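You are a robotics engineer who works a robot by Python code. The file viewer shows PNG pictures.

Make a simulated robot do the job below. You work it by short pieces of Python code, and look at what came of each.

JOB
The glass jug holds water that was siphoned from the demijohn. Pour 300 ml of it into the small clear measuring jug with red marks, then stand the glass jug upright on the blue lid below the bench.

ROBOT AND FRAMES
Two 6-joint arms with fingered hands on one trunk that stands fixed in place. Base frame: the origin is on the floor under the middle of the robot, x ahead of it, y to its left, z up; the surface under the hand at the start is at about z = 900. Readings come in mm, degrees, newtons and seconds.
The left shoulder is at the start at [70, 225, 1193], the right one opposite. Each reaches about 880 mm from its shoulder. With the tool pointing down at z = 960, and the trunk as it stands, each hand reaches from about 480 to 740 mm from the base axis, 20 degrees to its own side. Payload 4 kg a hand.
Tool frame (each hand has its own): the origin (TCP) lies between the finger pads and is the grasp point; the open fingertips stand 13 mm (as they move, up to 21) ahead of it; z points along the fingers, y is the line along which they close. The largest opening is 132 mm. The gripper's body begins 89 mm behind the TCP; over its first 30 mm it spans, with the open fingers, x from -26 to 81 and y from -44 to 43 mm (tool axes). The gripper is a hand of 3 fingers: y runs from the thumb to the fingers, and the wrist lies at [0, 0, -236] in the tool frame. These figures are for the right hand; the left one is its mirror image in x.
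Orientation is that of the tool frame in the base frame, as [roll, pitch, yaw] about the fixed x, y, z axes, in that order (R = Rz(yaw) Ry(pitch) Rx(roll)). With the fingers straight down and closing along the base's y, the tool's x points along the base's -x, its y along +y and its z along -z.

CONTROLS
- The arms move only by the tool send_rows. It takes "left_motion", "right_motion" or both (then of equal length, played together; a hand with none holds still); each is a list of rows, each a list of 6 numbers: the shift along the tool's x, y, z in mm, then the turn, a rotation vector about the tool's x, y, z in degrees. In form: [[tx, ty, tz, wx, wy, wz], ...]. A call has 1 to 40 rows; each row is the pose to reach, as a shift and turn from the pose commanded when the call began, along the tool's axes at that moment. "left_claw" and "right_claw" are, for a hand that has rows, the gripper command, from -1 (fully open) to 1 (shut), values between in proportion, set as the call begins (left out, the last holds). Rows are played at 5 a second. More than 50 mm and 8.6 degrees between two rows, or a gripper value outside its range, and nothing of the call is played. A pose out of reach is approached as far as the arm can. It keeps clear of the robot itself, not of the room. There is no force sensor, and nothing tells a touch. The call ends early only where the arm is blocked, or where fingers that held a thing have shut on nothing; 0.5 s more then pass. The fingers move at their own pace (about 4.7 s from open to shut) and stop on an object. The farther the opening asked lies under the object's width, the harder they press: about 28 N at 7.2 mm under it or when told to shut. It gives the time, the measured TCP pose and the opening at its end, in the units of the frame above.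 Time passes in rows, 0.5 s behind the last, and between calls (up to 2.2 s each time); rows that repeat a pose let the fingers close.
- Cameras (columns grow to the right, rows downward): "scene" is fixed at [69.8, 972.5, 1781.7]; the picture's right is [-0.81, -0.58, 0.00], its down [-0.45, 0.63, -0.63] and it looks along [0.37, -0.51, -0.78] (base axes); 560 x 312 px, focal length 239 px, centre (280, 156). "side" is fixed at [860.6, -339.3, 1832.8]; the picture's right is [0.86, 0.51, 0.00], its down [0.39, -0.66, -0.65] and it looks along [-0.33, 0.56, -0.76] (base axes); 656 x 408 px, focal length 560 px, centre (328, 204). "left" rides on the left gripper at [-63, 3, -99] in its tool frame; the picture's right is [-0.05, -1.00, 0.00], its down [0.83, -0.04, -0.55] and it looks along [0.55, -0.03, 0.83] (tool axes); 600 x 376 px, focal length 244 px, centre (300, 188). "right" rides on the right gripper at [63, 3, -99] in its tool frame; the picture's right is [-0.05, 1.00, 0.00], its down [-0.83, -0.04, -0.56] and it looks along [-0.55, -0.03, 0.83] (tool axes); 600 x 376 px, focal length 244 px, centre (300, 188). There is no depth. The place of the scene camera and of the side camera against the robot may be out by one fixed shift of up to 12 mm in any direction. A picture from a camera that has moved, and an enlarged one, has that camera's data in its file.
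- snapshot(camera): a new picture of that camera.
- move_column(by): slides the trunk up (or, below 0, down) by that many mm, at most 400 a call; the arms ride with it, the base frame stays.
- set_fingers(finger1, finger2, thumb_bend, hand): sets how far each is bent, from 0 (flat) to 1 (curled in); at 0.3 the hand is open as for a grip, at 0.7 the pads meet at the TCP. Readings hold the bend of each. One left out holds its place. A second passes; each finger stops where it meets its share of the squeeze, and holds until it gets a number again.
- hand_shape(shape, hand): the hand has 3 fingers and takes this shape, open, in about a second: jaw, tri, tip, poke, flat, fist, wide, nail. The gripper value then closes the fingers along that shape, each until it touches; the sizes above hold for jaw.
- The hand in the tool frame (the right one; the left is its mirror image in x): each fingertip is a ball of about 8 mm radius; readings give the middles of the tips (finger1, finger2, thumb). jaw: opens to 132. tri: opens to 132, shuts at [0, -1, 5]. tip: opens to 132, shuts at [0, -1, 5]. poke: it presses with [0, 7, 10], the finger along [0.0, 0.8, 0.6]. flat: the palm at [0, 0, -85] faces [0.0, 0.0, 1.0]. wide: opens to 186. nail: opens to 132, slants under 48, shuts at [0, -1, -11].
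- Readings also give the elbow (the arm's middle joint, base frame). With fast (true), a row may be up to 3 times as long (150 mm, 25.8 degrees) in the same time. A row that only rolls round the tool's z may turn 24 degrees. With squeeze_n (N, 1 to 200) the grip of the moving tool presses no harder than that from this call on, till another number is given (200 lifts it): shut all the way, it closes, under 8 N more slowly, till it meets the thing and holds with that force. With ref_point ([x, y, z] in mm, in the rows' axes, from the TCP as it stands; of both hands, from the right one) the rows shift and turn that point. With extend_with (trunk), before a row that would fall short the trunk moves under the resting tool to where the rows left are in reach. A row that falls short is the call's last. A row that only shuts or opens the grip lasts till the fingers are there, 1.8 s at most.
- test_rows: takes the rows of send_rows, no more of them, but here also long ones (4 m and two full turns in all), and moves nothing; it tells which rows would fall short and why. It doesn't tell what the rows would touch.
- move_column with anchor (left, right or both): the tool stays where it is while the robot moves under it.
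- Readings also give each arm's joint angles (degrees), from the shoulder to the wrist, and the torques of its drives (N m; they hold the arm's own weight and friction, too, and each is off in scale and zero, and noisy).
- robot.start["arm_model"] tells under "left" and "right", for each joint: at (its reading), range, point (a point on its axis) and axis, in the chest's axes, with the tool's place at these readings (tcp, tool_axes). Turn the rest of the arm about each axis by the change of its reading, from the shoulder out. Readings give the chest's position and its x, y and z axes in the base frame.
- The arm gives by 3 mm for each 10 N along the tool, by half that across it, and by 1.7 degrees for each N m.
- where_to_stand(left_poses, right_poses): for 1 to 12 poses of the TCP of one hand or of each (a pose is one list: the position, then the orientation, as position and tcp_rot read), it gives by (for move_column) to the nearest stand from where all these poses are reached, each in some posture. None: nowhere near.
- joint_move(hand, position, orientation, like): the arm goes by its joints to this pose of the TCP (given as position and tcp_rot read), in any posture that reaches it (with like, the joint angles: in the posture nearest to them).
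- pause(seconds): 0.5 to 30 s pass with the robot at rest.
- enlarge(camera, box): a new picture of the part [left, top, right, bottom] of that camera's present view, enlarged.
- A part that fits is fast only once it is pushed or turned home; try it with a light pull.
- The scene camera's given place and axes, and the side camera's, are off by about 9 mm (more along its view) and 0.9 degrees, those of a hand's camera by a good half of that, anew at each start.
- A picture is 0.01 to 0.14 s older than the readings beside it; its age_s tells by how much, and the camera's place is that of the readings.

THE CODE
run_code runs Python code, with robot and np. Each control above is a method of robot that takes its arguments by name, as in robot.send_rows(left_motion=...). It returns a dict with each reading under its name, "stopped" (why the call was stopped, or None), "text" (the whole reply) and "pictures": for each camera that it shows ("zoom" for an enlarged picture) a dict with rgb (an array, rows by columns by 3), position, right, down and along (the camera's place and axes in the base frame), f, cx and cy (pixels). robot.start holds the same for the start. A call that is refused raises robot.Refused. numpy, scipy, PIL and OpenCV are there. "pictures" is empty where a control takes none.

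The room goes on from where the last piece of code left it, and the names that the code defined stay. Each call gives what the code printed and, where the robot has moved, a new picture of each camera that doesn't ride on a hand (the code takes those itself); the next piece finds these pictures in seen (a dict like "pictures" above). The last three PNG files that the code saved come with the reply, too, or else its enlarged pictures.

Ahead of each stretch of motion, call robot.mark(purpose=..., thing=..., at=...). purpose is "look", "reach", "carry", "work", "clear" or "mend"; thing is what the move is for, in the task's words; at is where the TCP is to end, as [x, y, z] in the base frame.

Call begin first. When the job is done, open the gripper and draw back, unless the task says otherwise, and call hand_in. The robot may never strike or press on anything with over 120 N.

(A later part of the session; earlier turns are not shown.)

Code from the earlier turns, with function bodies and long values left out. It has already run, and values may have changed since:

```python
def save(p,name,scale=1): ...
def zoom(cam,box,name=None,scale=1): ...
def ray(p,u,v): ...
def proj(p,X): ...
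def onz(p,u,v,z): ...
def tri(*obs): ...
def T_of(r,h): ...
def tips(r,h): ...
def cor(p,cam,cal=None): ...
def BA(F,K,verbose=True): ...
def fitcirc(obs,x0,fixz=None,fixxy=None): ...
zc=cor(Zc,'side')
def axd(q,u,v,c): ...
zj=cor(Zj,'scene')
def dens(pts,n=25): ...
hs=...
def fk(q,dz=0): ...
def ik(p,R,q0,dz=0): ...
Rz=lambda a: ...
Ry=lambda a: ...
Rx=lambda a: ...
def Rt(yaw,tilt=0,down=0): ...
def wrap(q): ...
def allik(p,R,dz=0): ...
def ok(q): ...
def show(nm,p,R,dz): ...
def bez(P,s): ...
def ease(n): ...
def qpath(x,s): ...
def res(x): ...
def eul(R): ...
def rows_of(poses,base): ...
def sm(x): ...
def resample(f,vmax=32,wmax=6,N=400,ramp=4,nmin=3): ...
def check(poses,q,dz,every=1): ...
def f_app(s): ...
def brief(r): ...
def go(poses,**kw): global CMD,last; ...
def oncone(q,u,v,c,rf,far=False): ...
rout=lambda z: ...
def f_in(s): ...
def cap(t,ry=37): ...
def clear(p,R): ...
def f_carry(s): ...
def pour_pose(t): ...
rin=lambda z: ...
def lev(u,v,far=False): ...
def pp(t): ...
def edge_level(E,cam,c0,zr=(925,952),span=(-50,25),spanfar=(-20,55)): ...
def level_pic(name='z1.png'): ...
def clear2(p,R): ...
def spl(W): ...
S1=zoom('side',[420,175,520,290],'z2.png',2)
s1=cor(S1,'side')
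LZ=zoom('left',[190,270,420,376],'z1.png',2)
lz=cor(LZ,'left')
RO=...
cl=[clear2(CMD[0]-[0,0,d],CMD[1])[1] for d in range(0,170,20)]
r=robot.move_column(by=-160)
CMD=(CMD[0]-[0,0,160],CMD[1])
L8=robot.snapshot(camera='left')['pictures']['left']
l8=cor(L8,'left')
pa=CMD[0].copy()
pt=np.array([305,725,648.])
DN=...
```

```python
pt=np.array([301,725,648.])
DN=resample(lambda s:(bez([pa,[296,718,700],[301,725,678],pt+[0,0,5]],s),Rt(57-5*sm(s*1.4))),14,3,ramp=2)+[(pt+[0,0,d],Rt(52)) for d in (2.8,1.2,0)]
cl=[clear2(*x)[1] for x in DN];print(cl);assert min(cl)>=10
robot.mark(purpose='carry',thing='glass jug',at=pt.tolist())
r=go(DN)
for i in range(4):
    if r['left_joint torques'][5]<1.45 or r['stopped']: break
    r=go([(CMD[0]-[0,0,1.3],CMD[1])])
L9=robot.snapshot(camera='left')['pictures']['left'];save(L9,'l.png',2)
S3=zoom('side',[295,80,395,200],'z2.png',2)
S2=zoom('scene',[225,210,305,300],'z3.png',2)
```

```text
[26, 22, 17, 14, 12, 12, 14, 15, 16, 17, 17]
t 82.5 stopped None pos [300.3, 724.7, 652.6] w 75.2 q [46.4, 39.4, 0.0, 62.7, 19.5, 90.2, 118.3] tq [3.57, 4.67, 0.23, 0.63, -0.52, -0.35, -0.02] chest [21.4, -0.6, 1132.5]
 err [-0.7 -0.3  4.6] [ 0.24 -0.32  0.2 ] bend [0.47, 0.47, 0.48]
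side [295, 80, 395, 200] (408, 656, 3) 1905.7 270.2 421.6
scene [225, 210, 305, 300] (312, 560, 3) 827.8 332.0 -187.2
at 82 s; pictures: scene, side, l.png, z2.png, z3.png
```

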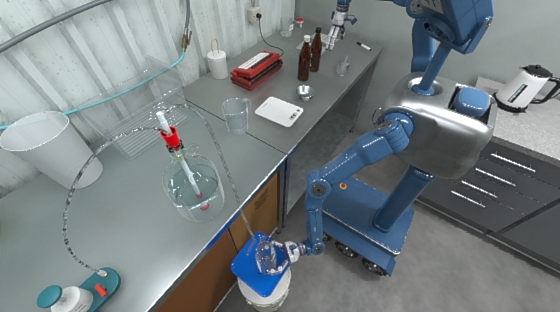

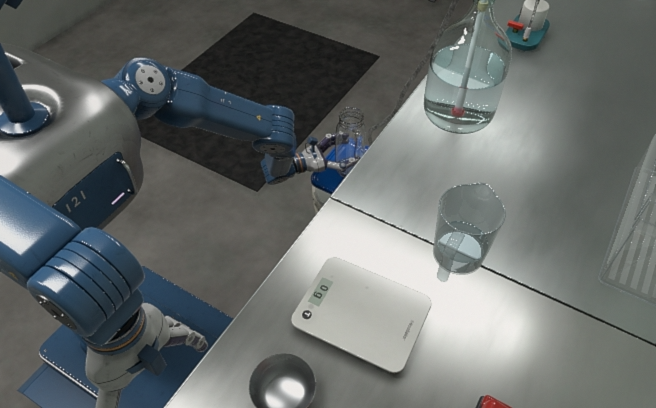

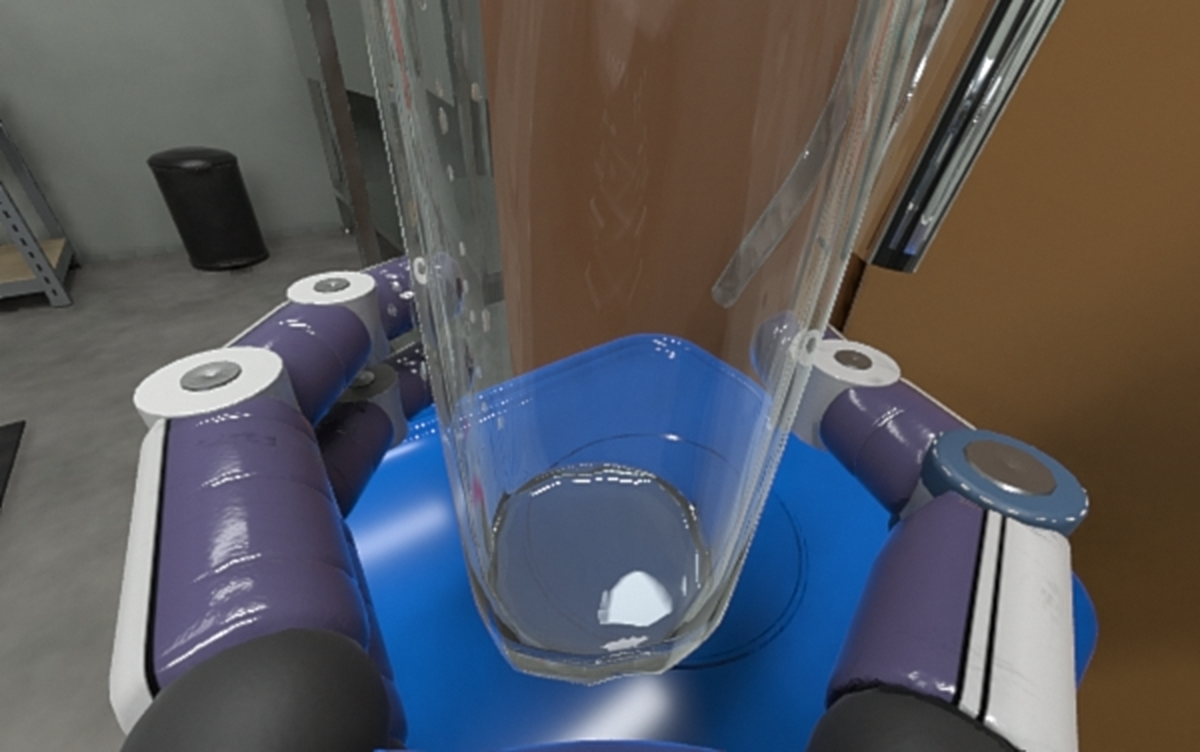

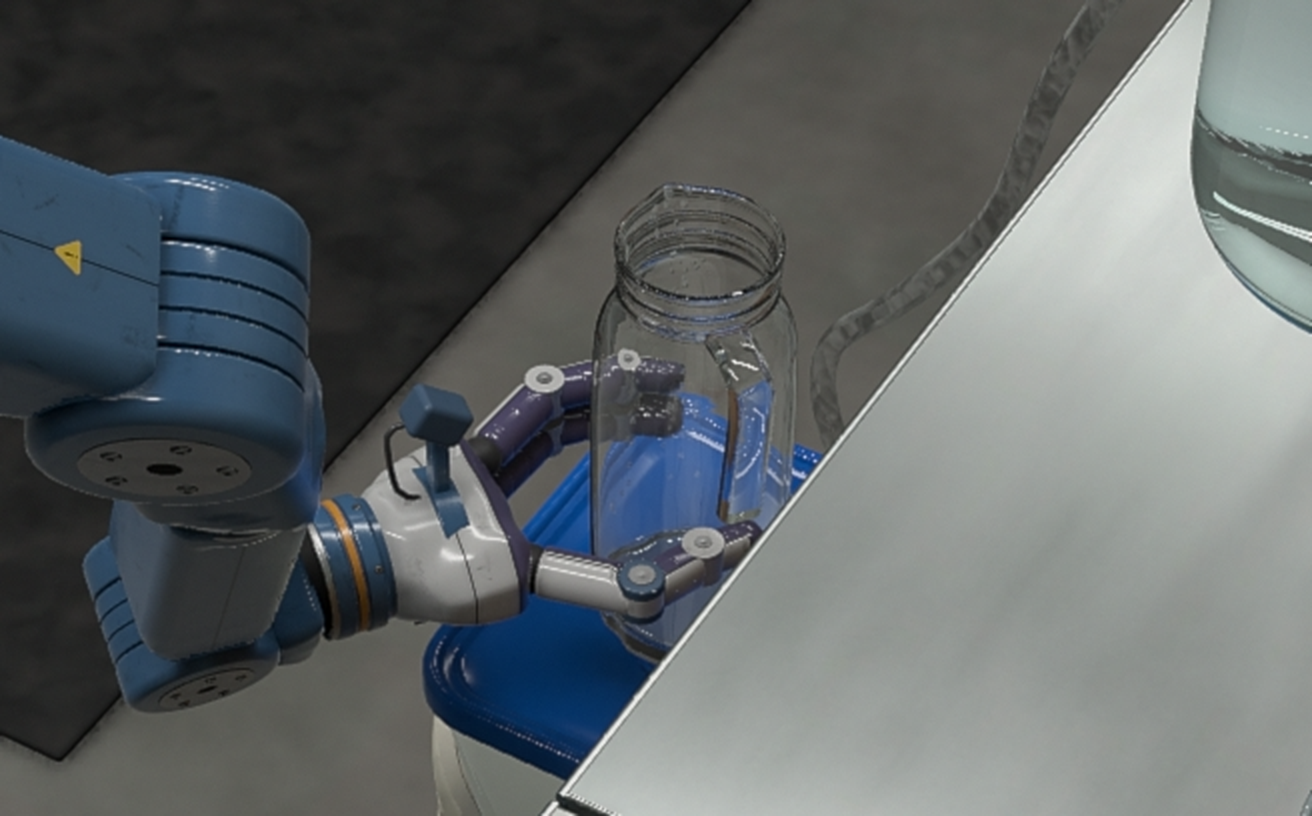

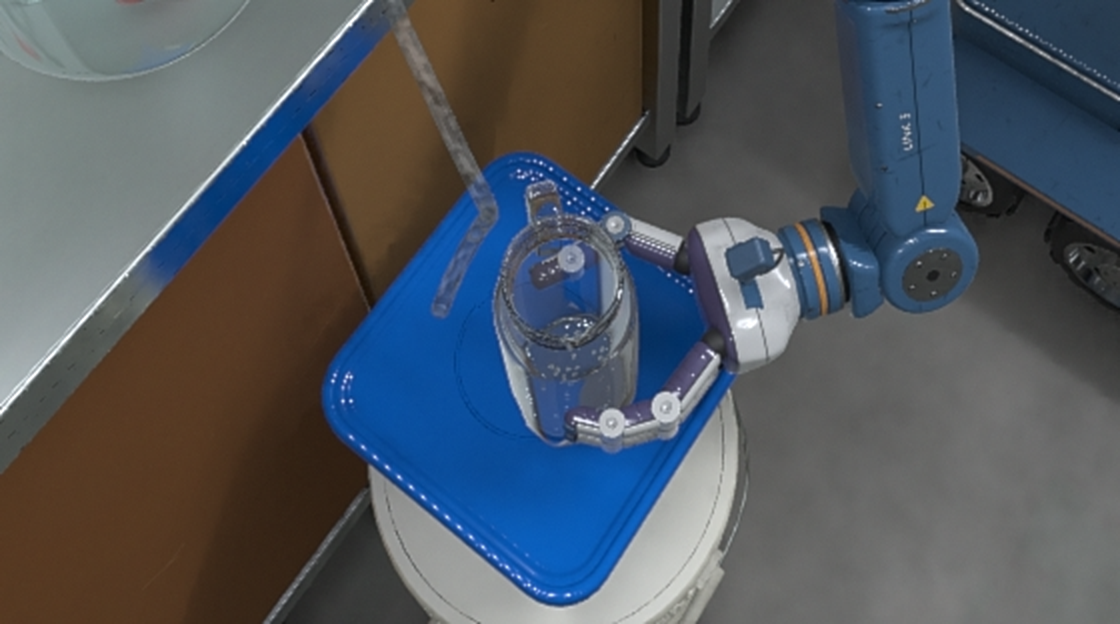

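```python
pa=CMD[0].copy();zd=Rz(52)[:,0]
def f_out(s): return bez([pa,pa-60*zd,pa-110*zd+[0,0,2],pa-135*zd+[0,0,35]],s),Rt(52,0,10*s**3)
OUT=resample(f_out,26,4,ramp=3)
tx=robot.test_rows(left_motion=rows_of(OUT,CMD))['text'];print(tx);assert tx.startswith('every row')
robot.mark(purpose='clear',thing='glass jug',at=OUT[-1][0].round().tolist())
r=go([CMD],left_claw=-1)
assert r['left_gripper_width']>112
r=go(OUT)
L10=robot.snapshot(camera='left')['pictures']['left'];save(L10,'l.png',2)
S2=zoom('scene',[225,210,315,300],'z3.png',2)
E9=level_pic()
```

```text
every row is in reach
left fingertips at the last pose, as now bent (base frame): [[184.0, 653.0, 694.0], [182.0, 649.0, 671.0], [255.0, 592.0, 683.0]]
t 84.5 stopped None pos [300.8, 724.7, 648.7] w 131.5 q [45.9, 39.0, 0.0, 61.9, 19.8, 89.6, 118.3] tq [5.19, 8.37, 0.06, -0.64, 0.56, 0.95, -0.03] chest [21.5, 1.1, 1132.7]
 err [-0.2 -0.3  0.7] [-0.01 -0.1  -0.2 ] bend [0.3, 0.3, 0.29]
t 87.7 stopped None pos [216.8, 617.9, 682.6] w 131.5 q [56.9, 44.5, 0.0, 99.5, 8.1, 110.9, 118.3] tq [3.8, 5.61, 0.12, 1.33, 0.58, 0.86, -0.01] chest [21.4, 1.1, 1132.7]
 err [-1.1 -0.7 -0.4] [-0.14 -0.02  0.01] bend [0.3, 0.3, 0.27]
scene [225, 210, 315, 300] (312, 560, 3) 827.8 314.7 -187.2
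[(942.7, 306), (942.1, 301)]
at 88 s; pictures: scene, side, l.png, z3.png, z1.png
```

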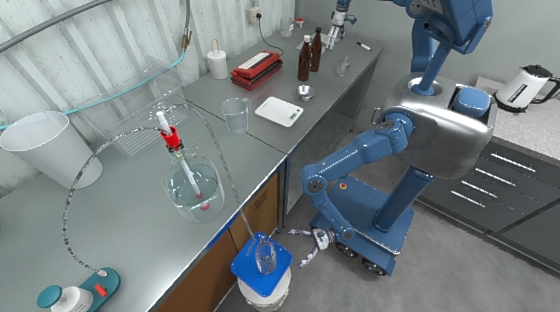

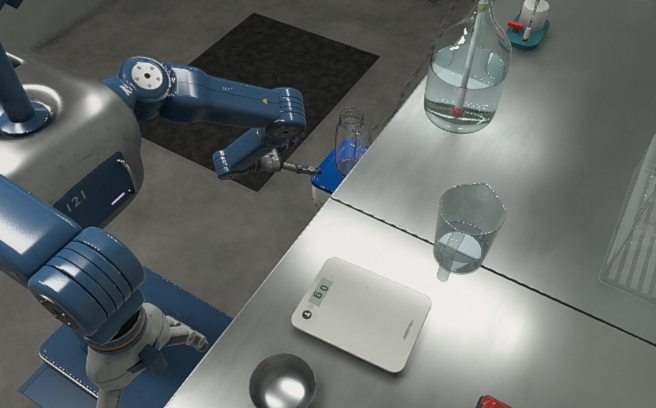

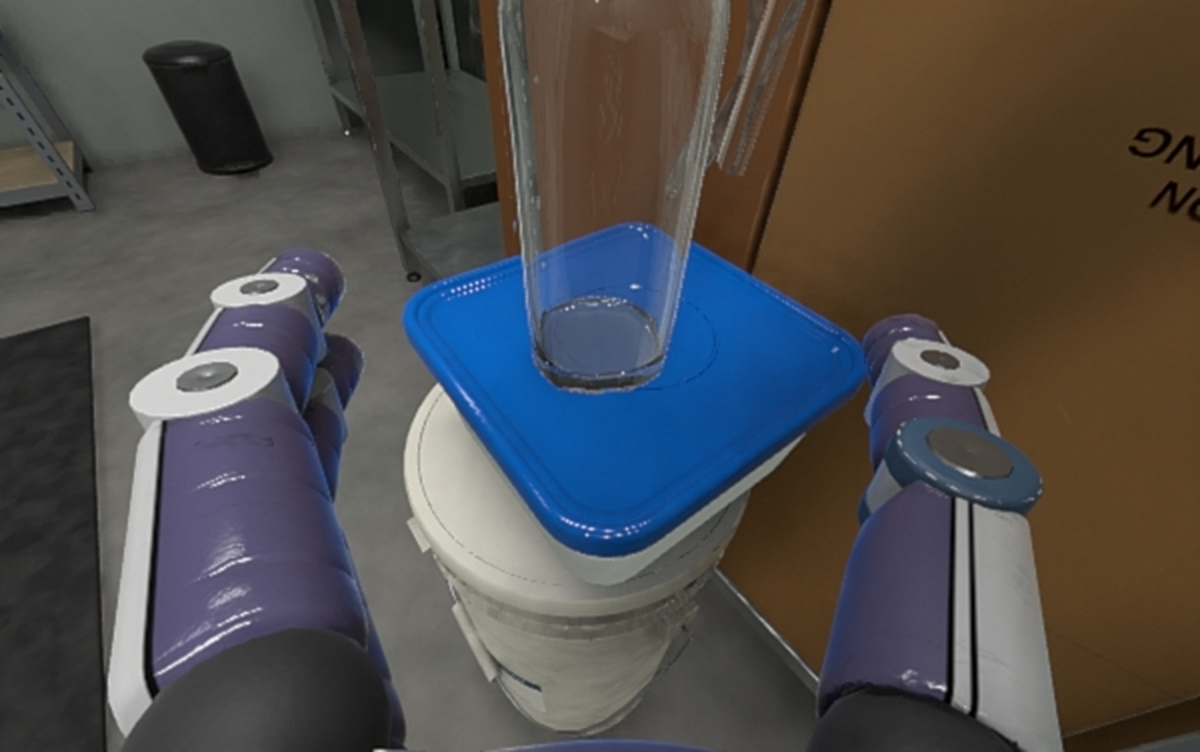

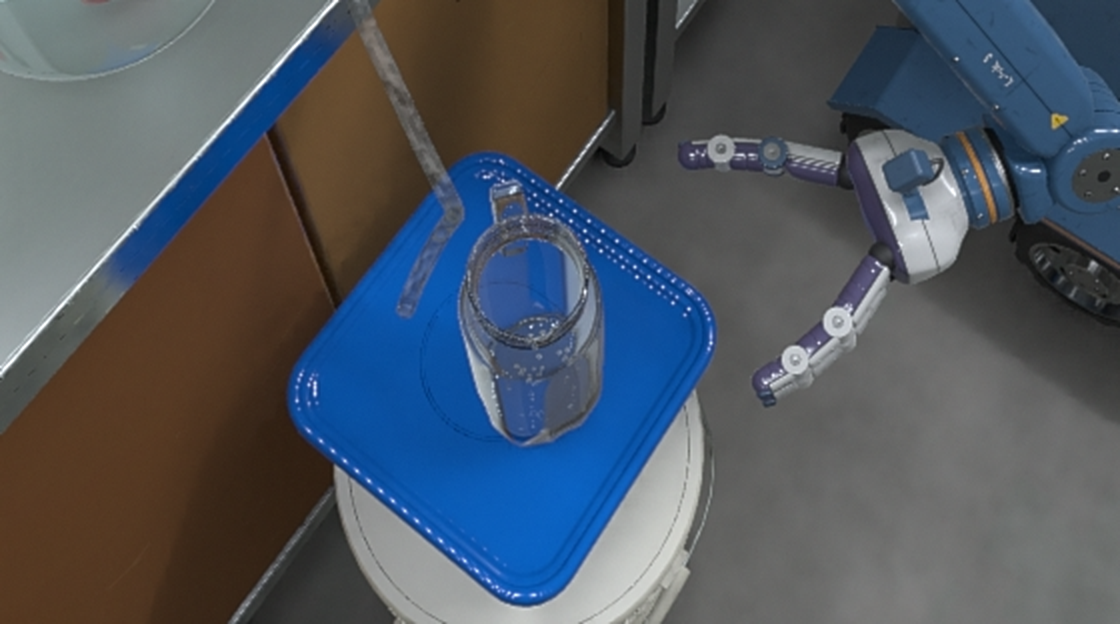

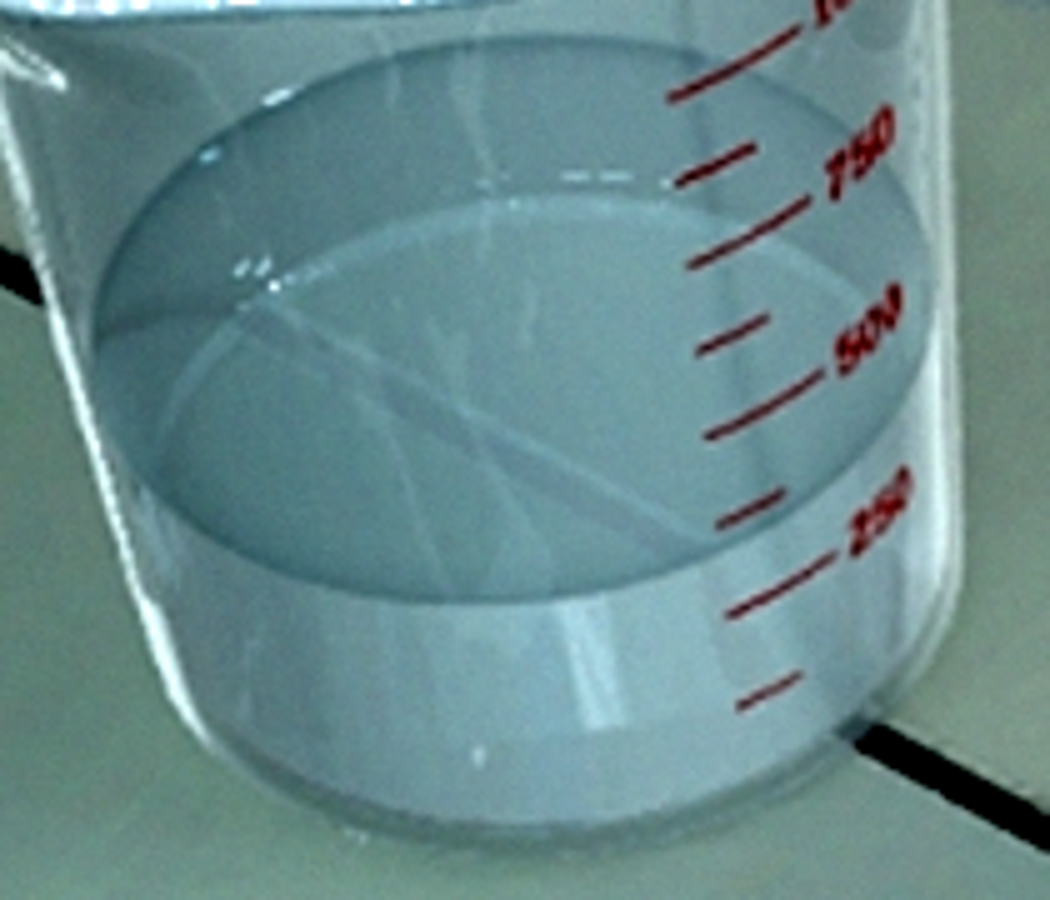

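Request:
hand_in()

```text
Handed in.
```

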